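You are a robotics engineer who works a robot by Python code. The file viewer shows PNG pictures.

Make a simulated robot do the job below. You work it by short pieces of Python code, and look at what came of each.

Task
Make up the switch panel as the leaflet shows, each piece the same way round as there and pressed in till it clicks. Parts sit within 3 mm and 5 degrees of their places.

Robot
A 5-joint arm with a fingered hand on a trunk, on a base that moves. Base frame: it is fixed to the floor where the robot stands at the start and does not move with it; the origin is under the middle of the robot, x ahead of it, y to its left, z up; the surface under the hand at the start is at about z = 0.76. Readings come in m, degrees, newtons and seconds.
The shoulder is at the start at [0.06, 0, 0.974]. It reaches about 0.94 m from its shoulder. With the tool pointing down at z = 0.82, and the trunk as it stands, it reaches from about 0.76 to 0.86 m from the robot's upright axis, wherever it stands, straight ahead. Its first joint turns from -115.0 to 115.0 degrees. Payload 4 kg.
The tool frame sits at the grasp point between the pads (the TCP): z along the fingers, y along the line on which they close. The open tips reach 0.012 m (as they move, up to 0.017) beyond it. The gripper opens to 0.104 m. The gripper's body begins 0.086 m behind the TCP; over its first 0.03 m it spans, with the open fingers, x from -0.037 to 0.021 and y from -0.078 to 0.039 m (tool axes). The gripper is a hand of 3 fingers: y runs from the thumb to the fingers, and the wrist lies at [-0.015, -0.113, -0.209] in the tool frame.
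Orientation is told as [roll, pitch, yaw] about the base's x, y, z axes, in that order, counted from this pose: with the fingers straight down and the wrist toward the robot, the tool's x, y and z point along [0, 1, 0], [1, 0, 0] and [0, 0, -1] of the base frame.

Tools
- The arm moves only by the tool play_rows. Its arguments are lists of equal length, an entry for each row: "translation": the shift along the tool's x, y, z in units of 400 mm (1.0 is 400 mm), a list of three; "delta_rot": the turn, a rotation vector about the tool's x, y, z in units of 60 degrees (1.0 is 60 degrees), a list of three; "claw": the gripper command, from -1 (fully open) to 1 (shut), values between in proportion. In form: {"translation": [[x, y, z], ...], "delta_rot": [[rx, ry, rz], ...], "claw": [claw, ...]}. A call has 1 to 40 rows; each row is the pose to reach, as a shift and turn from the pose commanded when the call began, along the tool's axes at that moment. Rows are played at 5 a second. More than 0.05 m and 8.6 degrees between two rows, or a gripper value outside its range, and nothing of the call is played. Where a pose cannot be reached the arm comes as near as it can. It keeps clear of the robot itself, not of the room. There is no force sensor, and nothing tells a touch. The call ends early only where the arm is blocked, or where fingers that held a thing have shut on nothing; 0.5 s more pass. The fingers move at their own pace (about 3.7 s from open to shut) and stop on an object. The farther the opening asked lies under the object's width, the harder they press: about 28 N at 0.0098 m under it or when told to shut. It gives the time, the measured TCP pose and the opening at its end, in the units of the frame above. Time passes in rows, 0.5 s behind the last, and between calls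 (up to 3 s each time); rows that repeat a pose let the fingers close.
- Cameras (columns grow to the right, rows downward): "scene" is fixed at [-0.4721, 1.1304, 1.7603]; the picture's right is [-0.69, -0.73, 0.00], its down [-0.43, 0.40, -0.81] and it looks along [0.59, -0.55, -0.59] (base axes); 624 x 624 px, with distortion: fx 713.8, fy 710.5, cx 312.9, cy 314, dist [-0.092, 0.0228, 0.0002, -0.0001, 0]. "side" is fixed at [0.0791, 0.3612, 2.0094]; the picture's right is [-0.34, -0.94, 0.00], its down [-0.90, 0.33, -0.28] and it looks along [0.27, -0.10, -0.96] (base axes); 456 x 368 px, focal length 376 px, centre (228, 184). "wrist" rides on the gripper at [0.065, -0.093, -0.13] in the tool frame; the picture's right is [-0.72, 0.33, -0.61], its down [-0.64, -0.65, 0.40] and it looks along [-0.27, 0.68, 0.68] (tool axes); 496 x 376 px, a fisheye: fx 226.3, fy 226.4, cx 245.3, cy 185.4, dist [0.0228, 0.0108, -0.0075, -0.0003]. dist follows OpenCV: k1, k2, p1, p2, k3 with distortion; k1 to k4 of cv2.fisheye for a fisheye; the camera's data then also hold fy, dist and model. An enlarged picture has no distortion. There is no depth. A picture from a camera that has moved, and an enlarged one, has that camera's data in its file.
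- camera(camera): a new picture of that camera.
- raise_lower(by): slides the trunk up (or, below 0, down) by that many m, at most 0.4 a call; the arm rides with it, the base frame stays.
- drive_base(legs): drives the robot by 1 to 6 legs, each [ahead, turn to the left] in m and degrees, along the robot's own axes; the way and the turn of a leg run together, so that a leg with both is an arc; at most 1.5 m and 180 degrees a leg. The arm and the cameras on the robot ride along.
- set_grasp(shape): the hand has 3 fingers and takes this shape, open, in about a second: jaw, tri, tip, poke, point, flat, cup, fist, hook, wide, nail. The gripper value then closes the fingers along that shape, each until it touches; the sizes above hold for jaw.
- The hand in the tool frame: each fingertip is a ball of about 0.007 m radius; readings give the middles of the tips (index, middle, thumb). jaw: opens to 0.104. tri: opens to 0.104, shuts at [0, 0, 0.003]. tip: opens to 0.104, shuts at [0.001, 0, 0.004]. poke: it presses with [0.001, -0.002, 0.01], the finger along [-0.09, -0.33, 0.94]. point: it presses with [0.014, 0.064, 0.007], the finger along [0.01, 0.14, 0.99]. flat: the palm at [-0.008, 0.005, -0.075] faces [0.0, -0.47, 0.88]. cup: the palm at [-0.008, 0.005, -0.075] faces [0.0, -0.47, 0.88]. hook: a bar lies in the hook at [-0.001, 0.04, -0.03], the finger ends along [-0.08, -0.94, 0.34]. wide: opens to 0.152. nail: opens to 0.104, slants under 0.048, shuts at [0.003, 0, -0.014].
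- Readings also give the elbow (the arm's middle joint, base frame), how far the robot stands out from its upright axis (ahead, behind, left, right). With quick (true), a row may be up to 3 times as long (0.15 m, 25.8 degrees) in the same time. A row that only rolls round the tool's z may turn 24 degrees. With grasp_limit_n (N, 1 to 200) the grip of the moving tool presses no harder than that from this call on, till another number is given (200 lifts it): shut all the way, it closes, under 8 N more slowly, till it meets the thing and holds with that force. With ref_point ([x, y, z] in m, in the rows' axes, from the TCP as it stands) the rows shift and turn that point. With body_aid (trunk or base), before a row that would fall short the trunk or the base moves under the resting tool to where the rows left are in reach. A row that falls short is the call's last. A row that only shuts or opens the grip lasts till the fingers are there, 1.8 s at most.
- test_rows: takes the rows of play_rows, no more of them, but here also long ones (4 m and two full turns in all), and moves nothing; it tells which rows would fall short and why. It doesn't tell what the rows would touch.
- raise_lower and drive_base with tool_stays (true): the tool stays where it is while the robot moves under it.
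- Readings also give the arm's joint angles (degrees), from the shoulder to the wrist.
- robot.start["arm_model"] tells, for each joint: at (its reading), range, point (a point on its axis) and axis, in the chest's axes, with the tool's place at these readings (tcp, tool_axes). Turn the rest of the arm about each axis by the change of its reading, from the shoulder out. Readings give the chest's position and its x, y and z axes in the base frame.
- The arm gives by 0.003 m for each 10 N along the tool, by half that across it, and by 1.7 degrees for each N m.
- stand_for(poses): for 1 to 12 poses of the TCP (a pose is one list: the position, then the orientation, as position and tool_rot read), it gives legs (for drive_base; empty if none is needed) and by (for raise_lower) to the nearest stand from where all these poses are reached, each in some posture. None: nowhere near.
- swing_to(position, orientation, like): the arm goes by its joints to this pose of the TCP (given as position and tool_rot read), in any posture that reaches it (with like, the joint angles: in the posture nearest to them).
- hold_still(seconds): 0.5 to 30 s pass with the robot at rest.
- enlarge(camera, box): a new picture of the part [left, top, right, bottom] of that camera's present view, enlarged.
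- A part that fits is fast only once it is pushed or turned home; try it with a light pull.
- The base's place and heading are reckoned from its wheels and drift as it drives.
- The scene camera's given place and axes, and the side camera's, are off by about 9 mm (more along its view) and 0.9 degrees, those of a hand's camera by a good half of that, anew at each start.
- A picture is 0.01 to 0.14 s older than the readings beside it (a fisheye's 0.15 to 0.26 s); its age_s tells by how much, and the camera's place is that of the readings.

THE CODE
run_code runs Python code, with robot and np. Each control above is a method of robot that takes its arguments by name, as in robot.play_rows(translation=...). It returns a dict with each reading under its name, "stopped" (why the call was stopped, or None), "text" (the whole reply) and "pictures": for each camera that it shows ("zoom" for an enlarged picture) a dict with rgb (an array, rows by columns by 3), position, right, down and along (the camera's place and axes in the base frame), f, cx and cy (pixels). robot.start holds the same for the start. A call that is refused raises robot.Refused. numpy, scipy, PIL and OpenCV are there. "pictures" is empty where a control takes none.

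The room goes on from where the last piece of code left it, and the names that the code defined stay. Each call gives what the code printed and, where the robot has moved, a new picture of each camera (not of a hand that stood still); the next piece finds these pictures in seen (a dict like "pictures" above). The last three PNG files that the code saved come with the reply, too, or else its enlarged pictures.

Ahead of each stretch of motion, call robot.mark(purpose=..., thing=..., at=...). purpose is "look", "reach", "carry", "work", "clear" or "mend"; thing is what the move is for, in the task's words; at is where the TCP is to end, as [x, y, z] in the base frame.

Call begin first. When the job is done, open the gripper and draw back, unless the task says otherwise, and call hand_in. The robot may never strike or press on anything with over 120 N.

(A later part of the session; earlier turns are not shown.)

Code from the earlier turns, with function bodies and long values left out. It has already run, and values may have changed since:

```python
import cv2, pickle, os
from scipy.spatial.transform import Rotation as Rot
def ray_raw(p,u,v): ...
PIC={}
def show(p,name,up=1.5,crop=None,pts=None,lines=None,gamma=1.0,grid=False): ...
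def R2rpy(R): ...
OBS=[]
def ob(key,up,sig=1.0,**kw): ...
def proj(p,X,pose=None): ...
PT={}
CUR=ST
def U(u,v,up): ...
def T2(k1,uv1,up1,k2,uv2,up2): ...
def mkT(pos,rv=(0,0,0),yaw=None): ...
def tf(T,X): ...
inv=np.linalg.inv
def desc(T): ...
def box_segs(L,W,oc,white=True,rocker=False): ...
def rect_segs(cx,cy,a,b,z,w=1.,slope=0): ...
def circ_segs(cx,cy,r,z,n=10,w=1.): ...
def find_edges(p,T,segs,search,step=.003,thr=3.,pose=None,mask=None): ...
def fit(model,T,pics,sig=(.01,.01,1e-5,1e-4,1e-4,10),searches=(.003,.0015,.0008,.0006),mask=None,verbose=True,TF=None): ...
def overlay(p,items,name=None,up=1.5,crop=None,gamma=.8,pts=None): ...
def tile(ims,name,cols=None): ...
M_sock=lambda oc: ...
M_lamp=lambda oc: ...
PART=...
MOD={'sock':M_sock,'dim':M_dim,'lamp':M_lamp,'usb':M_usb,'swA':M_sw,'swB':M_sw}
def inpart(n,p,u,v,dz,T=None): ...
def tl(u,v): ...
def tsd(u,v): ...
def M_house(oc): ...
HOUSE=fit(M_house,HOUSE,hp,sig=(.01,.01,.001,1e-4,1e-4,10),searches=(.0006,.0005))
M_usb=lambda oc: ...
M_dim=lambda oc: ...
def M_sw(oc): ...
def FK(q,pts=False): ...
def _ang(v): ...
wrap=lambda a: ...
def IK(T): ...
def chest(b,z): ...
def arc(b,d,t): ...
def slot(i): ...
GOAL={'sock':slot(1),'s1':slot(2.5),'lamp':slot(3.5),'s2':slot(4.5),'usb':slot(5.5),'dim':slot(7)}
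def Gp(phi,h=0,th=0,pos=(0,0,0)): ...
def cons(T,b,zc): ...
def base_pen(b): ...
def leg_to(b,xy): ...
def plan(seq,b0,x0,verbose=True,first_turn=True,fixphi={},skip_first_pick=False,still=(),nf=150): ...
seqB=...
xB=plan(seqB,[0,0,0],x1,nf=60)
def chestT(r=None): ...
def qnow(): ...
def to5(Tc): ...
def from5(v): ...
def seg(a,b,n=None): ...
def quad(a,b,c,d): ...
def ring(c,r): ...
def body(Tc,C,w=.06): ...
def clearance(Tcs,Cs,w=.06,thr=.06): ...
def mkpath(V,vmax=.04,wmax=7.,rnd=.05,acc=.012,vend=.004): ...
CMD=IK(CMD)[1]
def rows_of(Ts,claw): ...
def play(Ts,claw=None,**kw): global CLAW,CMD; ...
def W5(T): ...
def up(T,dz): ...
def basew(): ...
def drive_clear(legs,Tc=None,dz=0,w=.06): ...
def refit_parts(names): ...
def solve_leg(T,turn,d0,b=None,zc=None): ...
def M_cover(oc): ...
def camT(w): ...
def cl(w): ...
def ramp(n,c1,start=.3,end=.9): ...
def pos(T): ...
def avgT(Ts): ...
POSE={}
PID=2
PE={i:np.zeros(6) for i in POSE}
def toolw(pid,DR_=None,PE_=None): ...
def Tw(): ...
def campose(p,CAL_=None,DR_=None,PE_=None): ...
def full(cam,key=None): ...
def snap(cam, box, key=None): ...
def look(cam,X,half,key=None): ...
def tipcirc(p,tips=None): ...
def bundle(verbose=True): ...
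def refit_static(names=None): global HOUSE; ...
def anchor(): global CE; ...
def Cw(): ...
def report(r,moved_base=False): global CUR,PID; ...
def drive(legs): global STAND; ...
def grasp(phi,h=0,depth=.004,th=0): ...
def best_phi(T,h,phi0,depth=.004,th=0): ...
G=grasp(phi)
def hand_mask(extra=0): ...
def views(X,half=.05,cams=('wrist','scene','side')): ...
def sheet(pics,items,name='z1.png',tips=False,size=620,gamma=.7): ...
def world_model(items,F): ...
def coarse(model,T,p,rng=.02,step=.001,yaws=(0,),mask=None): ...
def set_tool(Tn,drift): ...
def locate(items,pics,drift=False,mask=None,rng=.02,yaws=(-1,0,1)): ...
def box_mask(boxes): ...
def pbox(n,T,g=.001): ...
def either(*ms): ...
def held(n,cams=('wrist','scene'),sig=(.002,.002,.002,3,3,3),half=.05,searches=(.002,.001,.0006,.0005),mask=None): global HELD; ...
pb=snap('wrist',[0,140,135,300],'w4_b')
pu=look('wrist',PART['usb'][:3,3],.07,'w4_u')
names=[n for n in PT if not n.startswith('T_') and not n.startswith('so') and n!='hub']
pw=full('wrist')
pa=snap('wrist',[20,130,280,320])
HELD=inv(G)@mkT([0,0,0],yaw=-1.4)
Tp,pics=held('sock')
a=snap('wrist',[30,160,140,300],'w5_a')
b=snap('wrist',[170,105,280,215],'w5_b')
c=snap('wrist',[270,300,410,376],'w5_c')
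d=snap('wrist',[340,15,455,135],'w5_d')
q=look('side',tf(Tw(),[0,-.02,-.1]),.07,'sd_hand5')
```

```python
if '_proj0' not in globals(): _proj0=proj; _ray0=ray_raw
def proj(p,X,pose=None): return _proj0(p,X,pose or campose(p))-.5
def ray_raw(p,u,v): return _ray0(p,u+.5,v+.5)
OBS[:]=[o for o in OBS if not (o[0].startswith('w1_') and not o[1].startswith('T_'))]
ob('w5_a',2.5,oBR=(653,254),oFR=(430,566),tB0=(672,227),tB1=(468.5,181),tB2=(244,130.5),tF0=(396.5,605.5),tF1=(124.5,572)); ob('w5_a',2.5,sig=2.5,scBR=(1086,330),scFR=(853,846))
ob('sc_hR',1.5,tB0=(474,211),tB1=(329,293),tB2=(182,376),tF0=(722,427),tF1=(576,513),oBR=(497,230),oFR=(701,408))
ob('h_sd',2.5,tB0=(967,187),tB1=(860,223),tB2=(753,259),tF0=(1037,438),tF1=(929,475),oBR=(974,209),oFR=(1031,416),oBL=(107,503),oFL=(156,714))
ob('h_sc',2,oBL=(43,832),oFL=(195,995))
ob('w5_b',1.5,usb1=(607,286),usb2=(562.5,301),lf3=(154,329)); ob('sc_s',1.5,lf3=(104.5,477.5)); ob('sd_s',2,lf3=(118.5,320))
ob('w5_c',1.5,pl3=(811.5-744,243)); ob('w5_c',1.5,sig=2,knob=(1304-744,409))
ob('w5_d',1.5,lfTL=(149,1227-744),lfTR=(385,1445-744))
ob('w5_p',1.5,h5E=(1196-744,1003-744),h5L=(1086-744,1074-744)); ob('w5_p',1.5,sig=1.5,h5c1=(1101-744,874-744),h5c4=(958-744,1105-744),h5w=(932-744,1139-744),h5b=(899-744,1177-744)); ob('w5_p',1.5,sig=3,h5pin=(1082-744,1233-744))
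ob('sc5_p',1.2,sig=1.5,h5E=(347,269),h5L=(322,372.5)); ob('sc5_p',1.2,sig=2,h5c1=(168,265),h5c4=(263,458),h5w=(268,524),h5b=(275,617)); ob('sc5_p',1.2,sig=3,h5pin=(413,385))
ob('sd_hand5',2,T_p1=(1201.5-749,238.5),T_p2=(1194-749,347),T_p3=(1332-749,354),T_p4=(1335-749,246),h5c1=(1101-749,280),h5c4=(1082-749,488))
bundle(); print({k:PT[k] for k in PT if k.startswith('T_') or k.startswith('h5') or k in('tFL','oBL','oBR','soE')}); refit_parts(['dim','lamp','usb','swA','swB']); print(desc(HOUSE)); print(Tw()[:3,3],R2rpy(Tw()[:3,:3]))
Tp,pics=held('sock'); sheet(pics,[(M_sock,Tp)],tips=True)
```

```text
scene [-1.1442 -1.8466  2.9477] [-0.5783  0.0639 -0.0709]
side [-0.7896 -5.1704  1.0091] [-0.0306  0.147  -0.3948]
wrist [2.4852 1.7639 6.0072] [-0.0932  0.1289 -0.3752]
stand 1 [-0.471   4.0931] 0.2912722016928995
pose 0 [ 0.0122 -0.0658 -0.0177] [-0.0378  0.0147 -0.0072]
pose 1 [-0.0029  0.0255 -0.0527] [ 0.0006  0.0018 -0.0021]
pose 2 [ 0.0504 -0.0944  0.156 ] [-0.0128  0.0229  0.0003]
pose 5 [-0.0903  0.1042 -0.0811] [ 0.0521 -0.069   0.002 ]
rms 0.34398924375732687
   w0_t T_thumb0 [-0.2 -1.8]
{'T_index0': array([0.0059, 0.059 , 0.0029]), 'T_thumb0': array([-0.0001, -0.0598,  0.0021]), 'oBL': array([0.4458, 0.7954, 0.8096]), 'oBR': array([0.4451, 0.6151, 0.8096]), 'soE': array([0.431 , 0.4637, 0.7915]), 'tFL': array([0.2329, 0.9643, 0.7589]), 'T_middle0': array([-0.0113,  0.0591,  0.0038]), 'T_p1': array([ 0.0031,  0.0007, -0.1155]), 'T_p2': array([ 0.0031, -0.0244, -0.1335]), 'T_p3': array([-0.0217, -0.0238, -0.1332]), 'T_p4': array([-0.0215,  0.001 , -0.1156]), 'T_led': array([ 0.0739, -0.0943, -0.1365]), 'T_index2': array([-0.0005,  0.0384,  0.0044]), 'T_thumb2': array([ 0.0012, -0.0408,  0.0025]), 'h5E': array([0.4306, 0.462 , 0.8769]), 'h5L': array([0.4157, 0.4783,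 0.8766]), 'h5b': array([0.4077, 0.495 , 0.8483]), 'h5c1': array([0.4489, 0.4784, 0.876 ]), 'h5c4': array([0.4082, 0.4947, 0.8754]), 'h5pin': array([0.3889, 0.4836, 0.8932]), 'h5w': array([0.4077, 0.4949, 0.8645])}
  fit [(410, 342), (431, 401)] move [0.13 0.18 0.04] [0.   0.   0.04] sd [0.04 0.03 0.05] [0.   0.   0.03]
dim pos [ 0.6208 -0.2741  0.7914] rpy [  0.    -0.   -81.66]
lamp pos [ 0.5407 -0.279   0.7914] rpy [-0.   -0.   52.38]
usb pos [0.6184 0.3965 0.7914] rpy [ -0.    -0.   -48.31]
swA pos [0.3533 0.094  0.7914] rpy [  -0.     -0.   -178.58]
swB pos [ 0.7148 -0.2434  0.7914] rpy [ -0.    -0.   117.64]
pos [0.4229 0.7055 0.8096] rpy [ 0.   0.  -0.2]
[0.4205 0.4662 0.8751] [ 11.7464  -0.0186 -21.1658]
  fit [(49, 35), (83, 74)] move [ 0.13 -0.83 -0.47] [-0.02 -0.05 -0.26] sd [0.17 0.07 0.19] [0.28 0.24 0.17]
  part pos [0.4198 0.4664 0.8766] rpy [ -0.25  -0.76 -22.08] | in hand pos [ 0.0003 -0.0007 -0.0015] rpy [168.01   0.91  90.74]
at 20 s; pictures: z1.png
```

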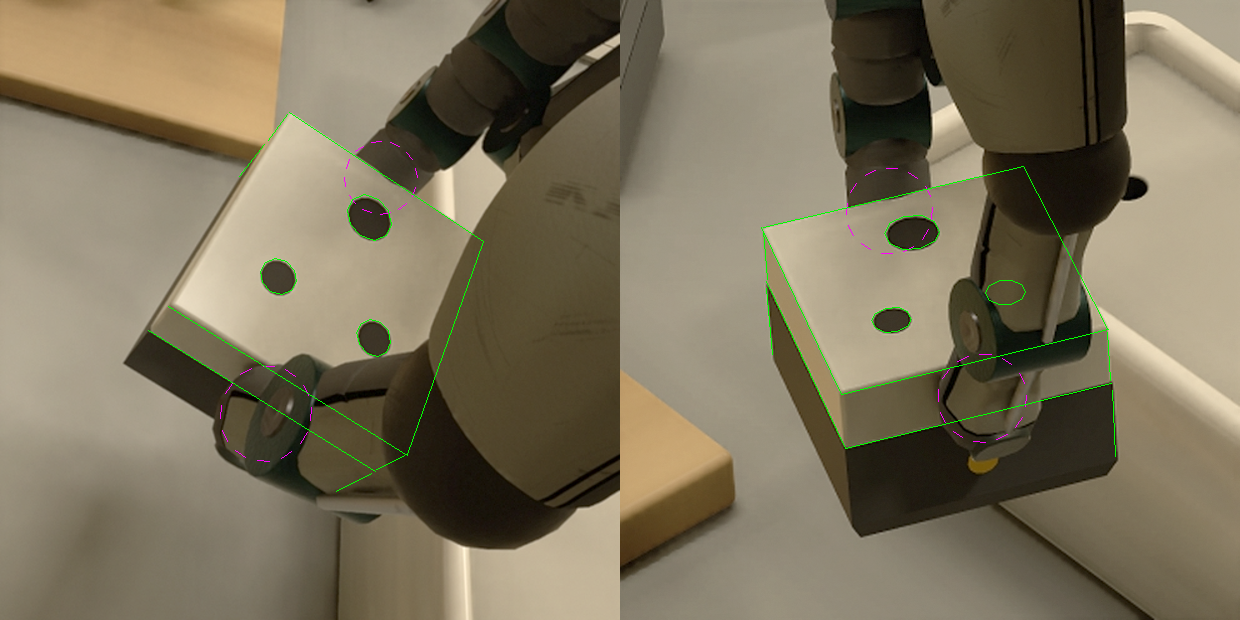

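```python
anchor(); print(basew())
xB=plan(seqB,basew(),xB,first_turn=False,fixphi={'sock':12},skip_first_pick=True,nf=40)
TP=GOAL['sock']@inv(HELD)
leg=solve_leg(TP,round(float(np.clip(xB[3],-5,5))),.13); drive_clear([leg],w=.045)
robot.mark(purpose='carry',thing='socket module',at=pos(TP))
drive([leg])
pw=full('wrist'); pa=look('wrist',HOUSE[:3,3]-[0,.04,0],.1)
locate([(M_house,HOUSE)],[pw,pa],drift=True,rng=.008,mask=either(hand_mask(),box_mask([pbox('sock',Tw()@HELD)]))); anchor()
print(IK(inv(CE)@TP)[::2]); overlay(pa,[(M_house,HOUSE)],'z1.png',1.3)
```

```text
[-0.0316  0.4301 93.927 ]
cost 9.330569929413233 first [  0.0789 100.0326]
sock place 0.127 5.7 [-0.047  0.556 99.637] 12 -0.0 0.38 84
swB pick -0.522 -21.2 [-0.055  0.037 78.403] 32.8 -0.0 0.67 105
swB place 0.444 -3.8 [ 0.048  0.469 74.612] 32.8 -0.0 0.584 39
lamp pick -1.27 16.9 [-0.105 -0.787 91.533] -13.9 0.0 0.67 57
lamp place 1.607 -4.4 [-0.086  0.819 87.155] -13.9 -0.0 0.413 105
swA pick -0.876 9.6 [-0.057 -0.055 96.713] 10.9 0.0 0.552 81
swA place 0.57 -23.3 [-0.008  0.508 73.378] 10.9 -0.0 0.31 59
usb pick 0.026 10.9 [-0.003  0.534 84.315] 23.2 -0.0 0.505 105
usb place -0.183 10.8 [-0.004  0.351 95.097] 23.2 -0.0 0.361 68
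dim pick -0.124 -34.5 [-0.029  0.231 60.565] 34.9 -0.0 0.67 105
dim place -0.031 6.5 [-0.043  0.203 67.021] 34.9 -0.0 0.417 30
knob pick -0.284 7.2 [-0.137 -0.064 74.251] 0.0 12.0 0.31 65
knob place 0.072 5.8 [-0.121  0.006 80.051] 0.0 3.7 0.67 35
cover pick -0.219 4.8 [-0.15  -0.211 84.84 ] -6.0 0.0 0.383 76
cover place 0.921 -1.2 [-0.058  0.705 83.658] -6.0 -0.0 0.365 92
  leg 0.117 5 -> [-0.0447  0.5461 98.927 ] e,dist,q1 [-0.     0.385 82.529] pen [0 0 0 0]
  ends [-0.0447  0.5461 98.927 ]
  clear {'planter': (0.053, 'finger')} q [100.2   15.81 135.5   -9.97  18.78   0.33] [100.2   15.81 135.5   -9.97  18.78   0.33] 
t 21.6 stopped None world [0.4023 0.6203 0.8743] [ 11.8  -0.1 -16.4] w 0.0359 q [100.2  15.9 135.6 -10.2  19. ] meas-cmd mm [0. 0. 0.] deg [0. 0. 0.] chest z 1.0547 tips [0.0047, 0.0255, 0.0039] [-0.0002, -0.028, 0.0028]
base [-0.0454  0.5464 98.7059] [-0.0412, 0.5448, 98.6]
  coarse 0.0 -2.0 0 score 4.82 next 3.66
  fit [(361, 313), (315, 286)] move [ 0.07  0.18 -0.74] [ 0.02  0.02 -0.08] sd [0.13 0.1  0.19] [0.06 0.07 0.05]
  tool [0.4023 0.6221 0.8751] [ 11.83  -0.1  -16.31] drift [0.304  5.3586 0.3698]
(array([ 82.66  ,  29.8294, 125.4817, -13.1375,  19.4379]), np.float64(0.0020301492896065334))
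at 22 s; pictures: scene, wrist, side, z1.png
```

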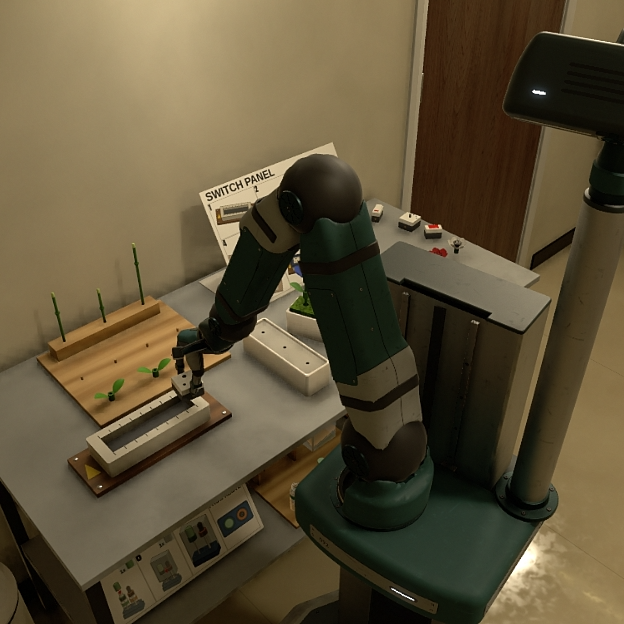

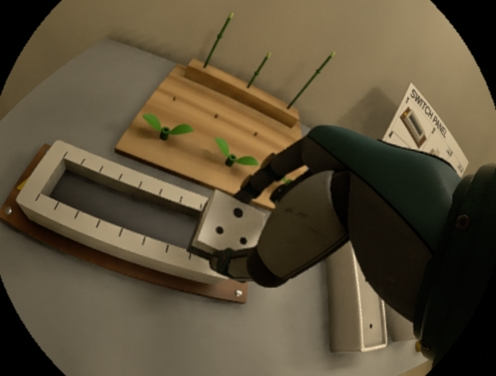

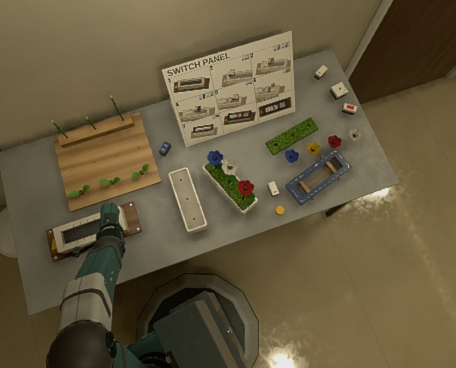

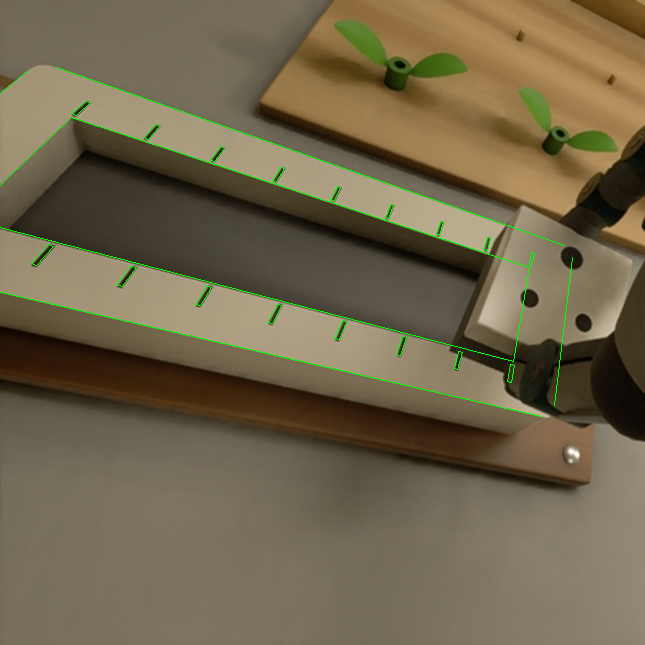

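```python
def coarse6(model,T,pics,grid,mask=None):
    "grid: list of 6-vectors (m, deg) in the part's axes; best by edge score"
    sc_=np.zeros(len(grid))
    for p in pics:
        po=campose(p); X=[];D=[];Wt=[]
        for A,B,w in model(tf(inv(T),po[0])):
            n=max(1,int(np.linalg.norm(B-A)/.003))
            for t in (np.arange(n)+.5)/n:
                x=A+(B-A)*t
                if mask is None or not mask(po[0],tf(T,x)): X.append(x); D.append((B-A)/np.linalg.norm(B-A)); Wt.append(w)
        if len(X)<8: continue
        X=np.array(X);D=np.array(D);Wt=np.array(Wt)
        q=proj(p,tf(T,X),po); tg=proj(p,tf(T,X+D*.001),po)-q; sc=np.median(np.linalg.norm(tg,axis=1))
        img=cv2.GaussianBlur(p['rgb'].astype(np.float32),(0,0),max(.7,sc*.5)); gx=cv2.Sobel(img,-1,1,0)/8; gy=cv2.Sobel(img,-1,0,1)/8; H,W=img.shape[:2]
        for k,g in enumerate(grid):
            Tc=T@mkT(g[:3],np.radians(g[3:])); q=proj(p,tf(Tc,X),po); tg=proj(p,tf(Tc,X+D*.001),po)-q; tg/=np.linalg.norm(tg,axis=1)[:,None]
            q=np.round(q).astype(int); ok=(q[:,0]>=0)&(q[:,1]>=0)&(q[:,0]<W)&(q[:,1]<H); q=q[ok]
            a,b=gx[q[:,1],q[:,0]],gy[q[:,1],q[:,0]]; t=tg[ok]
            gn=np.linalg.norm(-a*t[:,1:]+b*t[:,:1],axis=1); gt=np.linalg.norm(a*t[:,:1]+b*t[:,1:],axis=1)
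            sc_[k]+=(np.sqrt(np.clip(gn-2*gt,0,40))*Wt[ok]).sum()/Wt.sum()
    g=grid[int(sc_.argmax())]; print('  coarse6',g,round(sc_.max(),2)); return T@mkT(g[:3],np.radians(g[3:]))
import itertools
Tp=Tw()@HELD; pics=views(Tp[:3,3]-[0,0,.005],.055)
grid=[np.array([x,y,0,0,0,w]) for x in np.arange(-.002,.0021,.001) for y in np.arange(-.007,.0071,.001) for w in np.arange(-4,25,2.)]
Tp=coarse6(M_sock,Tp,pics[:2],grid,hand_mask())
Tp=fit(M_sock,Tp,pics[:2],sig=(.002,.002,.002,3,3,3),mask=hand_mask(),searches=(.002,.001,.0006,.0005)); print(desc(Tp),'in hand',desc(inv(Tw())@Tp))
sheet(pics[:2],[(M_sock,Tp)],tips=True,size=800)
```

```text
coarse6 [0.    0.002 0.    0.    0.    8.   ] 6.91
  fit [(76, 50), (82, 67)] move [-0.47  0.21  0.98] [ 1.78 -0.8   0.88] sd [0.17 0.08 0.2 ] [0.29 0.26 0.18]
pos [0.4017 0.6244 0.8775] rpy [ 1.49 -1.62 -8.35] in hand pos [ 0.0026 -0.0012 -0.002 ] rpy [169.78  -0.14  81.9 ]
at 22 s; pictures: z1.png
```

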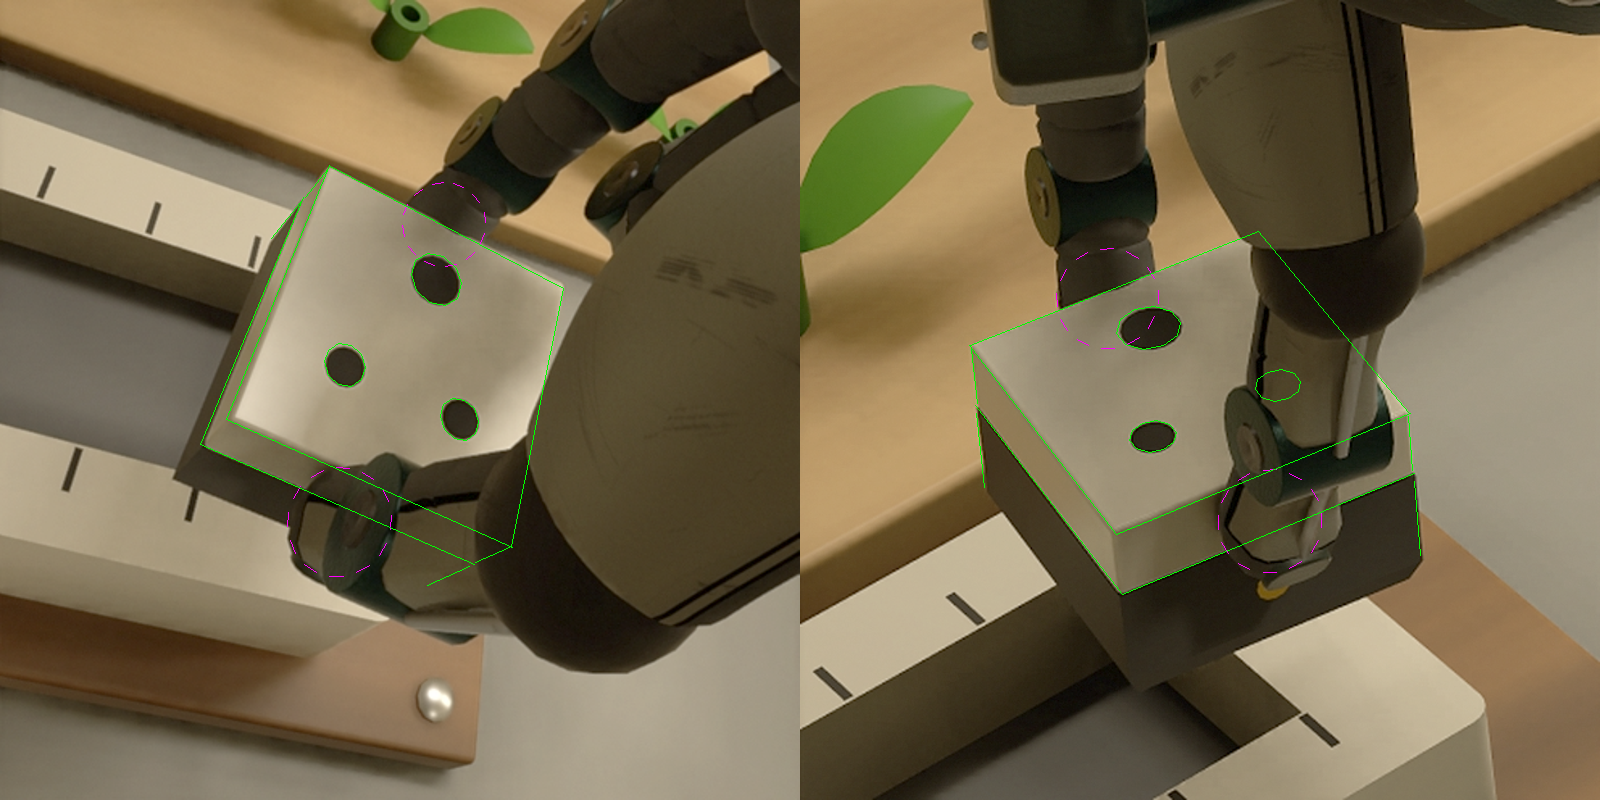

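```python
HELD=inv(Tw())@Tp
play([CMD]*3,grasp_limit_n=14); print(CUR['fingertips'])
def held(n,cams=('wrist','scene'),sig=(.002,.002,.002,3,3,3),half=.05,searches=(.002,.001,.0006,.0005),mask=None,wide=True):
    global HELD
    Tp=Tw()@HELD; pics=views(Tp[:3,3]-[0,0,.008],half,cams); m=hand_mask() if mask is None else either(hand_mask(),mask)
    if wide: Tp=coarse6(MOD[n],Tp,pics,[np.array([x,y,0,0,0,w]) for x in np.arange(-.002,.0021,.001) for y in np.arange(-.005,.0051,.001) for w in np.arange(-14,15,2.)],m)
    Tp=fit(MOD[n],Tp,pics,sig=sig,mask=m,searches=searches); HELD=inv(Tw())@Tp; print('  part',desc(Tp),'| in hand',desc(HELD)); return Tp,pics
Tp,pics=held('sock'); sheet(pics,[(M_sock,Tp)],tips=True)
```

```text
t 22.6 stopped None world [0.4022 0.6223 0.8744] [ 11.8  -0.1 -16.3] w 0.0355 q [100.2  15.9 135.6 -10.2  19. ] meas-cmd mm [-0.   0.2 -0.7] deg [0. 0. 0.] chest z 1.0547 tips [-0.001, 0.0242, 0.0039] [0.0045, -0.028, 0.0025]
[[-0.001, 0.0242, 0.0039], [-0.0087, -0.0021, -0.0577], [0.0045, -0.028, 0.0025]]
  coarse6 [  0.001   0.      0.      0.      0.    -14.   ] 4.06
  fit [(34, 14), (80, 70)] move [-0.49 -0.59  0.72] [ 0.24  2.69 -0.28] sd [0.25 0.07 0.27] [0.31 0.26 0.18]
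  part pos [0.402  0.6241 0.8775] rpy [  2.08   1.51 -22.53] | in hand pos [ 0.0023 -0.0008 -0.0028] rpy [170.3   -0.28  96.42]
at 23 s; pictures: scene, wrist, side, z1.png
```

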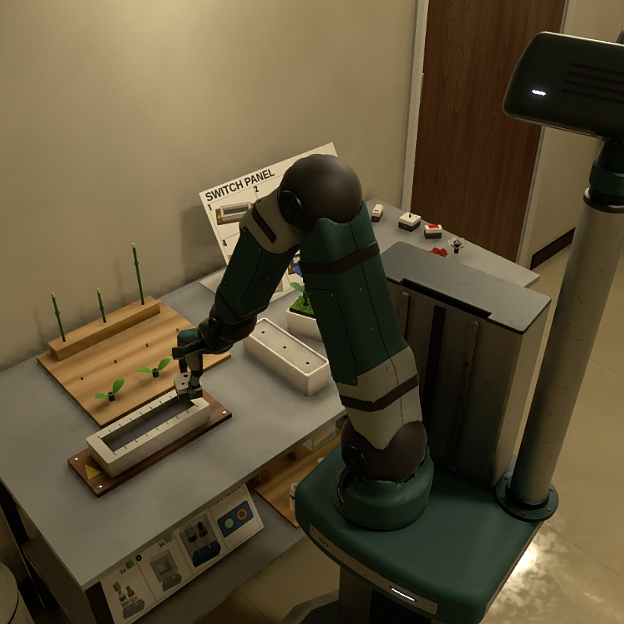

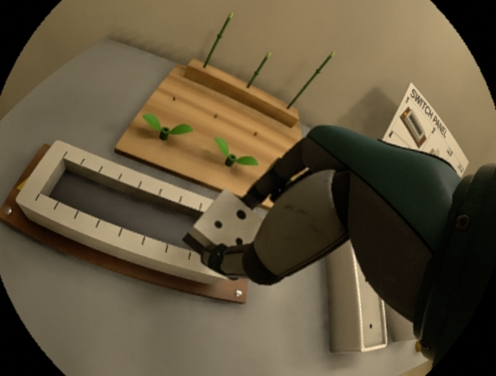

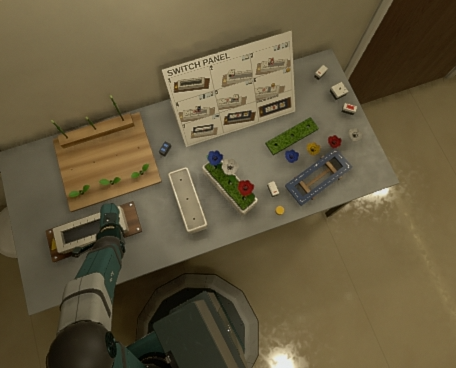

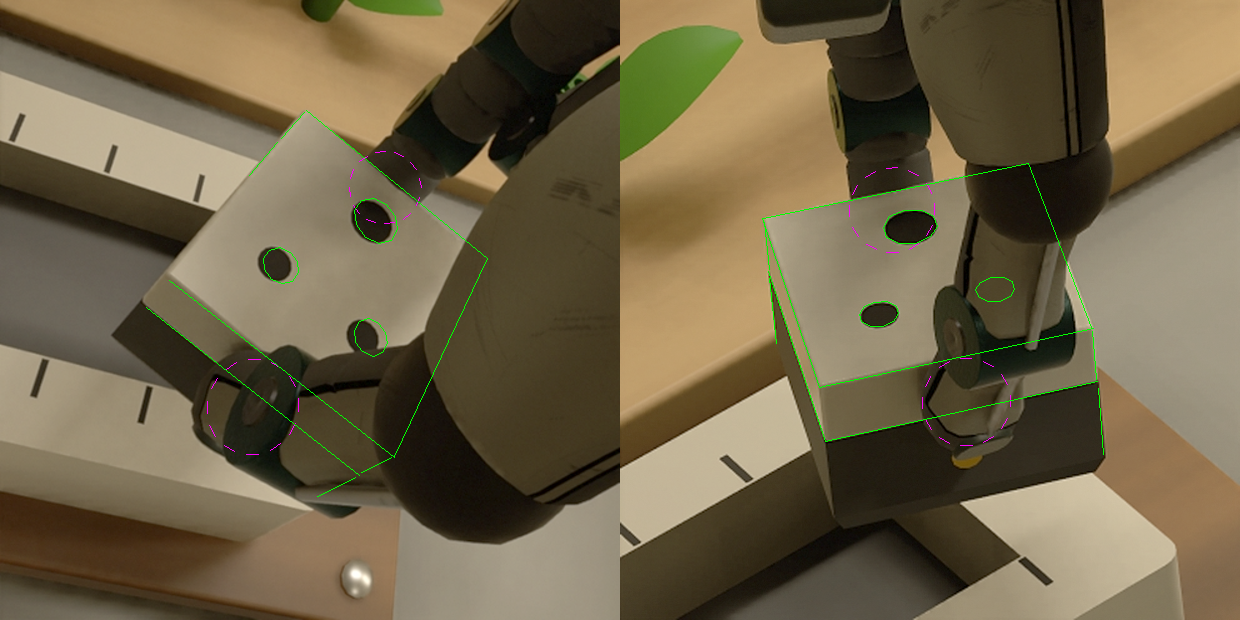

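```python
for i in range(3):
    report(robot.hold_still(seconds=.5)); Tp,pics=held('sock')
    ft=np.array(CUR['fingertips']); 
    if abs(ft[0,0]-ft[2,0])>.009: break
sheet(pics,[(M_sock,Tp)],tips=True)
```

```text
t 23.1 stopped None world [0.4022 0.6223 0.8744] [ 11.8  -0.1 -16.3] w 0.0362 q [100.2  15.9 135.6 -10.2  19. ] meas-cmd mm [-0.   0.2 -0.7] deg [0. 0. 0.] chest z 1.0547 tips [-0.001, 0.0242, 0.0039] [0.0018, -0.0295, 0.0027]
  coarse6 [-0.001 -0.001  0.     0.     0.     2.   ] 6.41
  fit [(39, 23), (78, 67)] move [-1.26  0.38  1.41] [-0.94 -0.86  0.57] sd [0.31 0.09 0.32] [0.29 0.25 0.17]
  part pos [0.3996 0.6243 0.879 ] rpy [  1.21   0.57 -19.99] | in hand pos [ 0.0022 -0.0031 -0.0043] rpy [169.38   0.13  93.74]
t 23.6 stopped None world [0.4022 0.6223 0.8744] [ 11.8  -0.1 -16.3] w 0.0361 q [100.2  15.9 135.6 -10.2  19. ] meas-cmd mm [-0.1  0.2 -0.7] deg [0. 0. 0.] chest z 1.0547 tips [-0.001, 0.0242, 0.0039] [0.0016, -0.0292, 0.0028]
  coarse6 [0. 0. 0. 0. 0. 2.] 5.41
  fit [(35, 12), (79, 69)] move [ 0.66 -0.72 -0.86] [-0.25 -0.52 -0.58] sd [0.37 0.11 0.37] [0.33 0.27 0.18]
  part pos [0.4    0.6234 0.8781] rpy [  0.97   0.02 -18.58] | in hand pos [ 0.0013 -0.0024 -0.0036] rpy [169.13   0.37  92.25]
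t 24.1 stopped None world [0.4022 0.6223 0.8744] [ 11.8  -0.1 -16.3] w 0.0361 q [100.2  15.9 135.6 -10.2  19.1] meas-cmd mm [-0.   0.2 -0.7] deg [0. 0. 0.] chest z 1.0547 tips [-0.001, 0.0242, 0.0039] [0.0016, -0.0292, 0.0028]
  coarse6 [0. 0. 0. 0. 0. 0.] 6.38
  fit [(39, 22), (80, 70)] move [-0.9  -0.02  0.69] [-0.53 -0.17  0.52] sd [0.31 0.09 0.33] [0.29 0.25 0.18]
  part pos [0.3992 0.6237 0.8788] rpy [  0.44  -0.16 -18.06] | in hand pos [ 0.0014 -0.0033 -0.0042] rpy [168.6    0.44  91.7 ]
at 24 s; pictures: scene, wrist, side, z1.png
```

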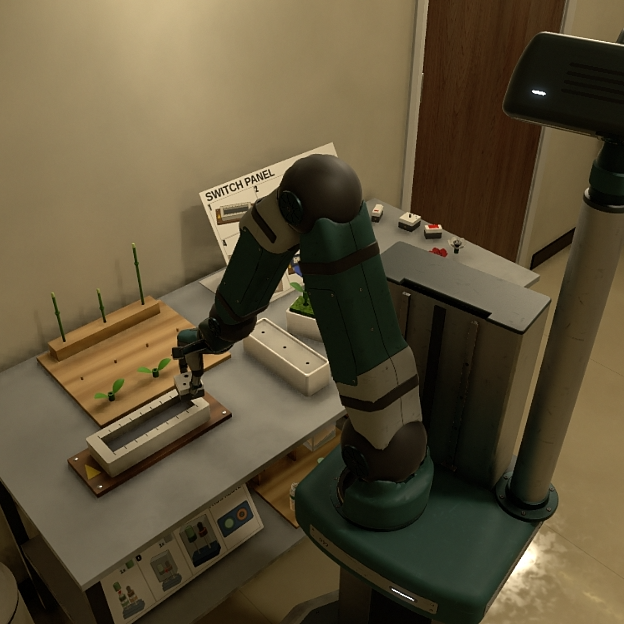

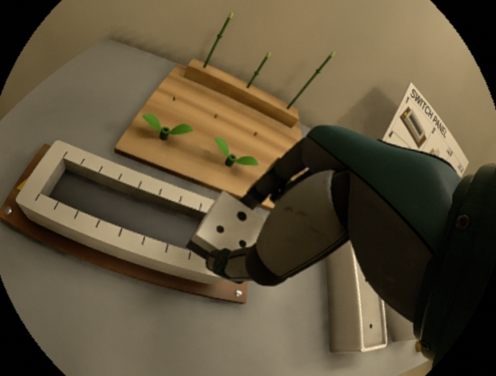

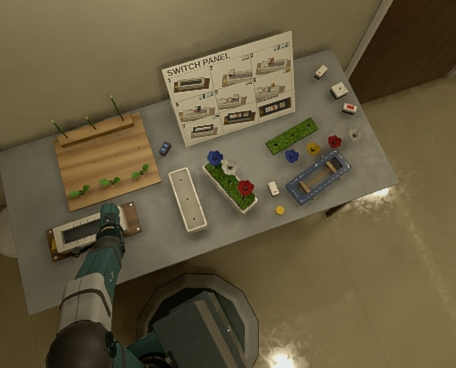

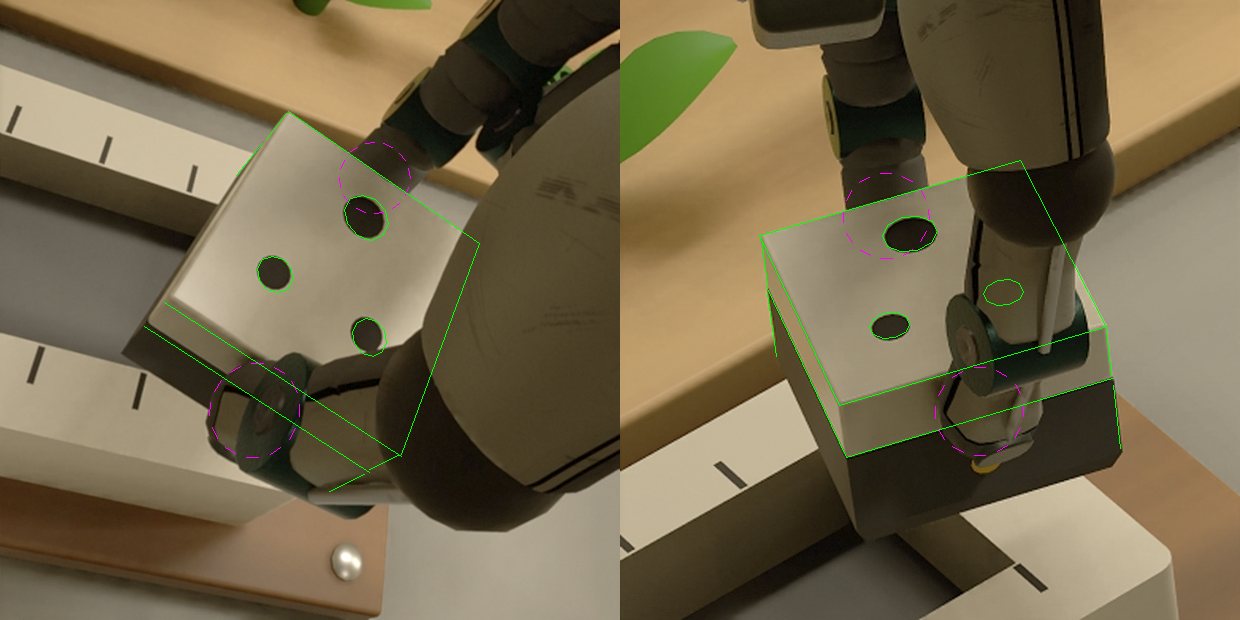

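```python
HELD=np.eye(4); HELD[:3,:3]=Rot.from_euler('xyz',[168.3,.6,91.2],degrees=True).as_matrix(); HELD[:3,3]=[.001,-.0018,-.0025]
TP=GOAL['sock']@inv(HELD); TH=up(TP,.028)
Ts=mkpath([to5(CMD),W5(up(TP,.055)),W5(TH)],vmax=.03,rnd=.04,acc=.008,vend=.002); clearance(Ts,[CE]*len(Ts),.045)
robot.mark(purpose='carry',thing='socket module',at=pos(TP))
play(Ts+[Ts[-1]]*2)
PLACED={}
def house_locate(n=None,drift=False,rng=.012,yaws=(-1,0,1)):
    boxes=[pbox(k,T) for k,T in PLACED.items()]+([pbox(n,Tw()@HELD,.003)] if n else [])
    pw=full('wrist'); pa=look('wrist',Tw()[:3,3]*[0,1,0]+HOUSE[:3,3]*[1,0,1],.1)
    locate([(M_house,HOUSE)],[pw,pa],drift=drift,rng=rng,yaws=yaws,mask=either(hand_mask(),box_mask(boxes))); return pa
def err(Tp,g,h=.032):
    E=inv(GOAL[g])@Tp; print('  vs goal: top mm',(E[:3,3]*1e3).round(2),'foot xy',(tf(E,[0,0,-h])[:2]*1e3).round(2),'rpy',Rot.from_matrix(E[:3,:3]).as_euler('xyz',degrees=True).round(2))
pa=house_locate('sock'); anchor()
Tp,pics=held('sock',sig=(.001,.002,.001,3,3,3)); err(Tp,'sock'); sheet(pics,[(M_sock,Tp),(M_house,HOUSE,(255,255,0))],size=750)
```

```text
clear {} q [ 82.7   15.94 125.69  -9.87  18.79   0.33] [ 99.51  25.78 135.3   -6.48  18.87   0.38] 
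t 26.8 stopped None world [0.4247 0.7734 0.846 ] [11.7  0.5  1.1] w 0.0361 q [ 82.6  25.9 125.6  -9.7  19.2] meas-cmd mm [-0.2  0.7 -1. ] deg [ 0.1 -0.   0. ] chest z 1.0547 tips [-0.001, 0.0242, 0.0039] [-0.0024, -0.0288, 0.0036]
  fit [(222, 193), (158, 147)] move [ 0.04  0.66 -0.85] [0.09 0.   0.01] sd [0.11 0.1  0.19] [0.07 0.08 0.05]
  tool [0.4247 0.7727 0.8468] [11.64  0.49  1.09] drift [0.304  5.3586 0.3698]
  coarse6 [ 0.    -0.001  0.     0.     0.     4.   ] 5.51
  fit [(49, 36), (78, 68)] move [ 0.58  0.16 -1.2 ] [-0.43 -0.74 -1.76] sd [0.19 0.1  0.24] [0.29 0.25 0.19]
  part pos [0.4235 0.7724 0.8483] rpy [-0.48 -0.6   2.04] | in hand pos [-0.     -0.0012 -0.0015] rpy [167.87   0.88  88.85]
  vs goal: top mm [ 0.31 -0.79 26.66] foot xy [ 0.66 -1.05] rpy [-0.48 -0.6   2.24]
at 27 s; pictures: scene, wrist, side, z1.png
```

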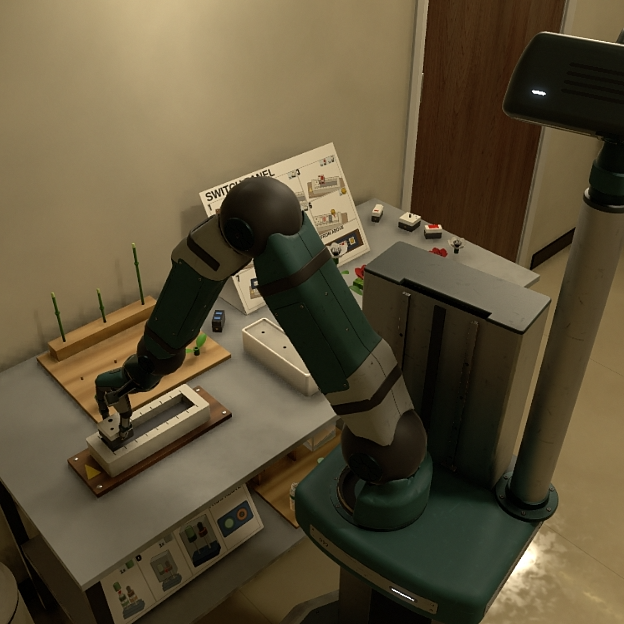

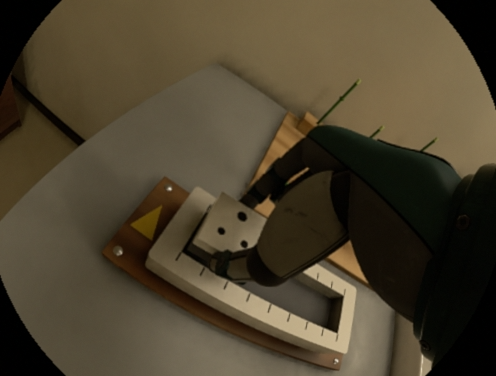

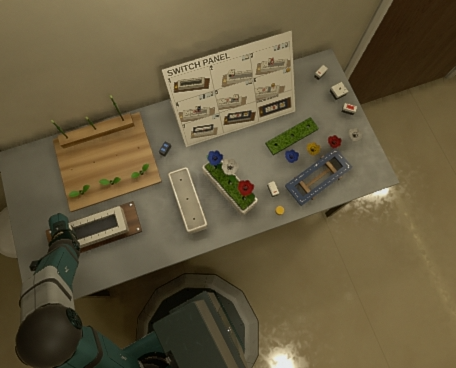

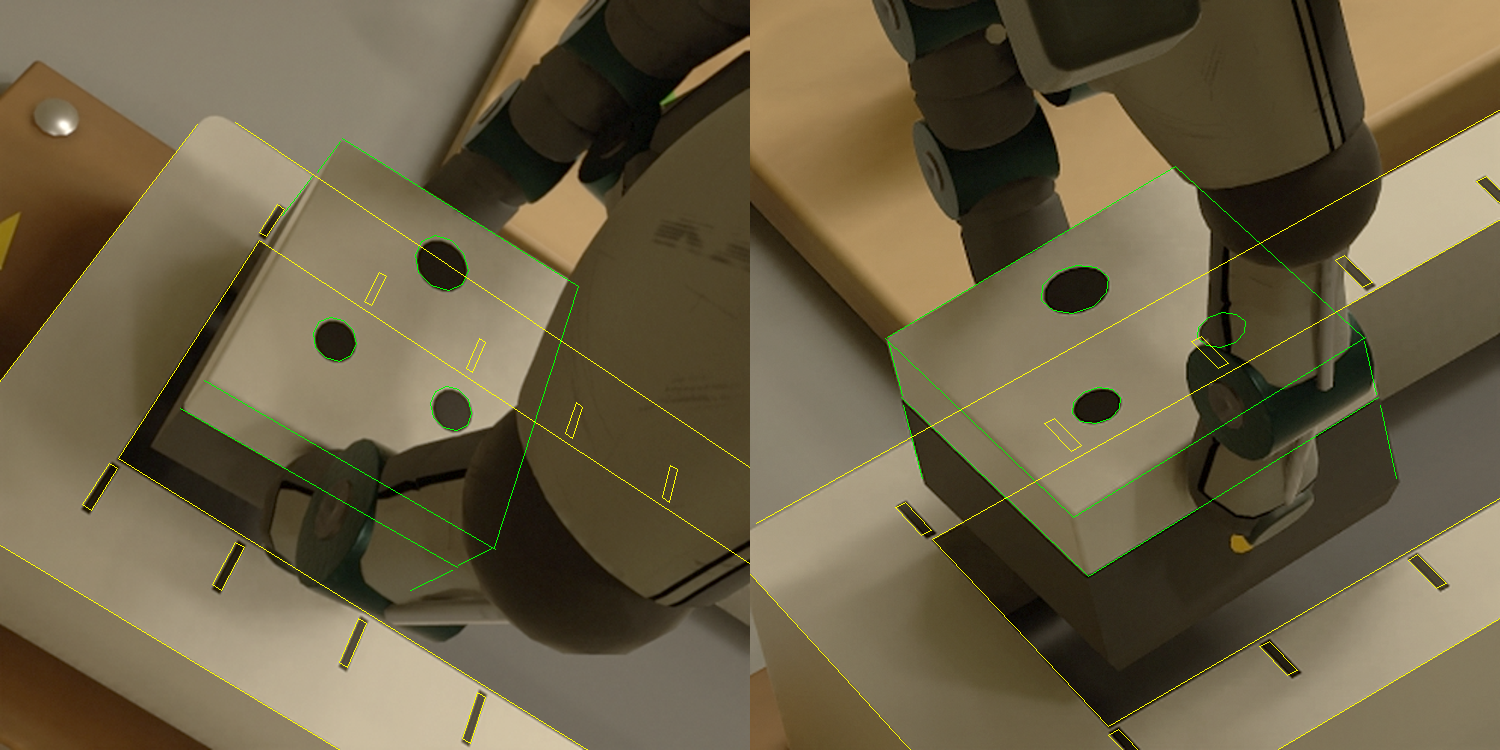

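```python
def aim(g,dz,c=-.032,dy=0,dx=0,H=None,keep=False):
    "chest-frame 5-vector that puts the held part's point (0,0,c) dz over its place"
    H=HELD if H is None else H; Tg=GOAL[g]@mkT([dx,dy,dz]); Rt=CMD[:3,:3] if keep else (inv(CE)@Tg@inv(H))[:3,:3]; X=tf(inv(CE)@Tg,[0,0,c]); pc=tf(H,[0,0,c]); T=np.eye(4); R=Rt
    for i in range(4):
        T[:3,:3]=Rt; T[:3,3]=X-R@pc; R=IK(T)[1][:3,:3]
    return to5(T)
Hm=HELD@mkT([0,0,0],yaw=-1.0)
V=[aim('sock',.023,H=Hm),aim('sock',.020,H=Hm),aim('sock',.017,H=Hm),aim('sock',.014,-.028,H=Hm),aim('sock',.010,-.024,H=Hm),aim('sock',.006,-.02,H=Hm),aim('sock',.004,-.02,H=Hm)]
Ts=[from5(v) for v in V]; err(CE@Ts[-1]@HELD,'sock')
play(Ts+[Ts[-1]]*2)
house_locate('sock')
hbox=lambda: box_mask([(HOUSE,np.array([.0413,.1113,.02]),np.array([0,0,-.02+.002]))])
Tp,pics=held('sock',sig=(.001,.002,.001,3,3,3),mask=hbox()); err(Tp,'sock'); sheet(pics,[(M_sock,Tp)],size=700)
```

```text
vs goal: top mm [ 0.02 -0.07  4.  ] foot xy [-0.01  0.05] rpy [0.21 0.06 1.16]
t 28.6 stopped None world [0.4241 0.7731 0.8261] [12.4  1.2  0.1] w 0.0365 q [ 82.6  29.1 125.2 -11.9  20.5] meas-cmd mm [-0.3 -0.3  2. ] deg [ 0.   0.1 -0.1] chest z 1.0547 tips [-0.001, 0.0242, 0.0039] [-0.001, -0.0294, 0.0028]
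  fit [(205, 175), (179, 163)] move [-0.39 -0.31 -0.42] [0.03 0.01 0.06] sd [0.11 0.1  0.18] [0.06 0.07 0.05]
  tool [0.4245 0.7734 0.8266] [12.36  1.17  0.06] drift [0.304  5.3586 0.3698]
  coarse6 [0. 0. 0. 0. 0. 0.] 7.16
  fit [(46, 41), (74, 64)] move [ 0.   -0.05 -0.14] [ 0.29 -0.35 -0.23] sd [0.19 0.09 0.24] [0.37 0.26 0.19]
  part pos [0.4233 0.773  0.8279] rpy [ 0.54 -0.28  0.77] | in hand pos [-0.0001 -0.0012 -0.0014] rpy [168.16   1.27  89.  ]
  vs goal: top mm [ 0.08 -0.14  6.27] foot xy [0.23 0.16] rpy [ 0.54 -0.28  0.97]
at 29 s; pictures: scene, wrist, side, z1.png
```

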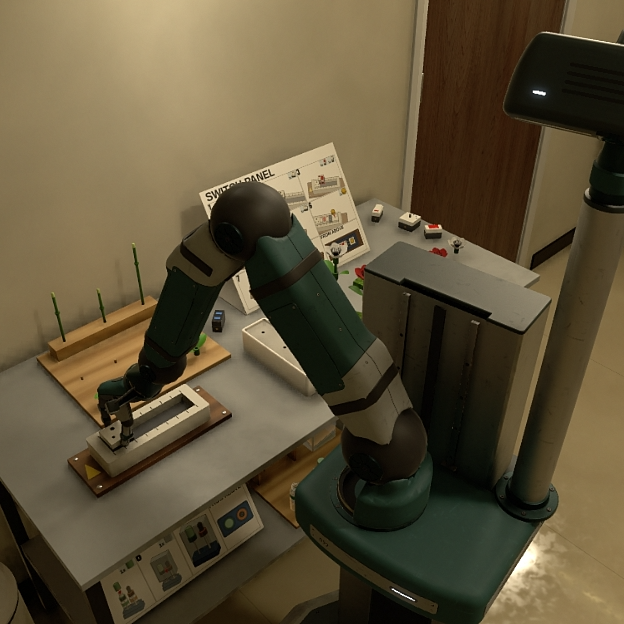

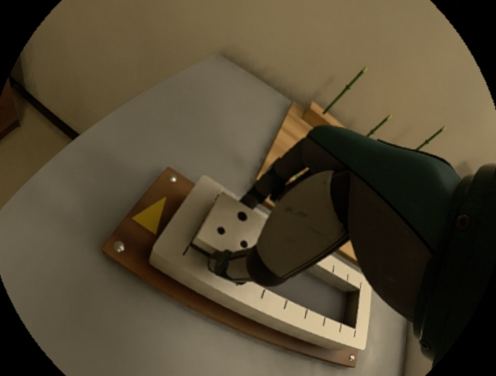

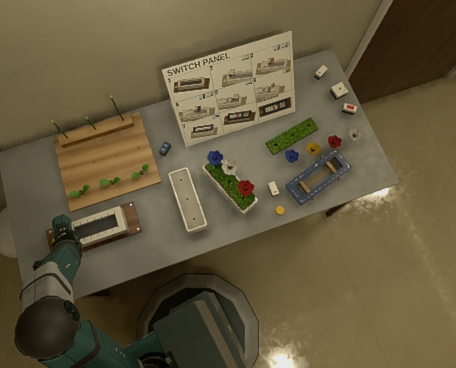

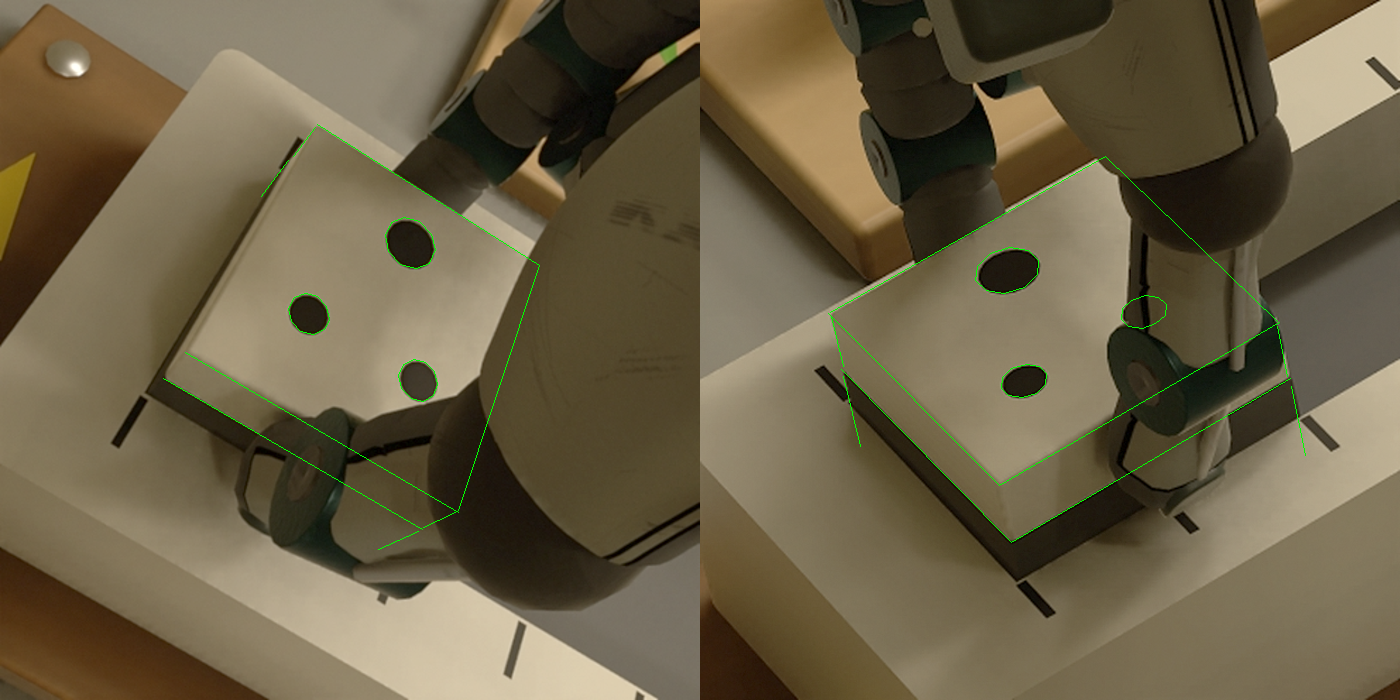

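```python
def dzs(ds,T=None):
    T=CMD if T is None else T; Tw_=CE@T
    return [from5(W5(up(Tw_,d))) for d in ds]
SEAT=dzs([-.004])[0]
robot.mark(purpose='work',thing='socket module',at=pos(CE@SEAT))
Ts=dzs([.003,.0015,0,-.0015,-.003,-.003,-.003],SEAT)
play(Ts,grasp_limit_n=22)
house_locate('sock'); print('give mm',(Tw()[:3,3]-(CE@CMD)[:3,3])*1e3)
Tp,pics=held('sock',sig=(.001,.002,.002,3,3,3),mask=hbox(),wide=False); err(Tp,'sock'); sheet(pics,[],size=700)
```

```text
t 30.1 stopped None world [0.4245 0.7727 0.8228] [12.5  1.   0. ] w 0.037 q [ 82.7  29.8 125.1 -12.7  20.6] meas-cmd mm [ 0.  -0.8  5.6] deg [-0.1  0.2 -0. ] chest z 1.0546 tips [0.0006, 0.023, 0.0033] [-0.0001, -0.0289, 0.0025]
  fit [(213, 179), (187, 170)] move [-0.36 -0.13 -0.08] [0.01 0.02 0.04] sd [0.11 0.1  0.17] [0.06 0.07 0.05]
  tool [0.4248 0.7728 0.8229] [12.47  1.03 -0.03] drift [0.304  5.3586 0.3698]
give mm [ 0.4156 -0.6694  5.707 ]
  fit [(46, 37), (73, 67)] move [-0.27  1.17  1.29] [-1.04  0.22  0.32] sd [0.2  0.1  0.26] [0.39 0.26 0.2 ]
  part pos [0.4233 0.7735 0.8255] rpy [-0.4  -0.21  1.  ] | in hand pos [ 0.0013 -0.0016 -0.0024] rpy [167.11   0.98  88.73]
  vs goal: top mm [0.15 0.37 3.86] foot xy [0.27 0.15] rpy [-0.4  -0.21  1.2 ]
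at 30 s; pictures: scene, wrist, side, z1.png
```

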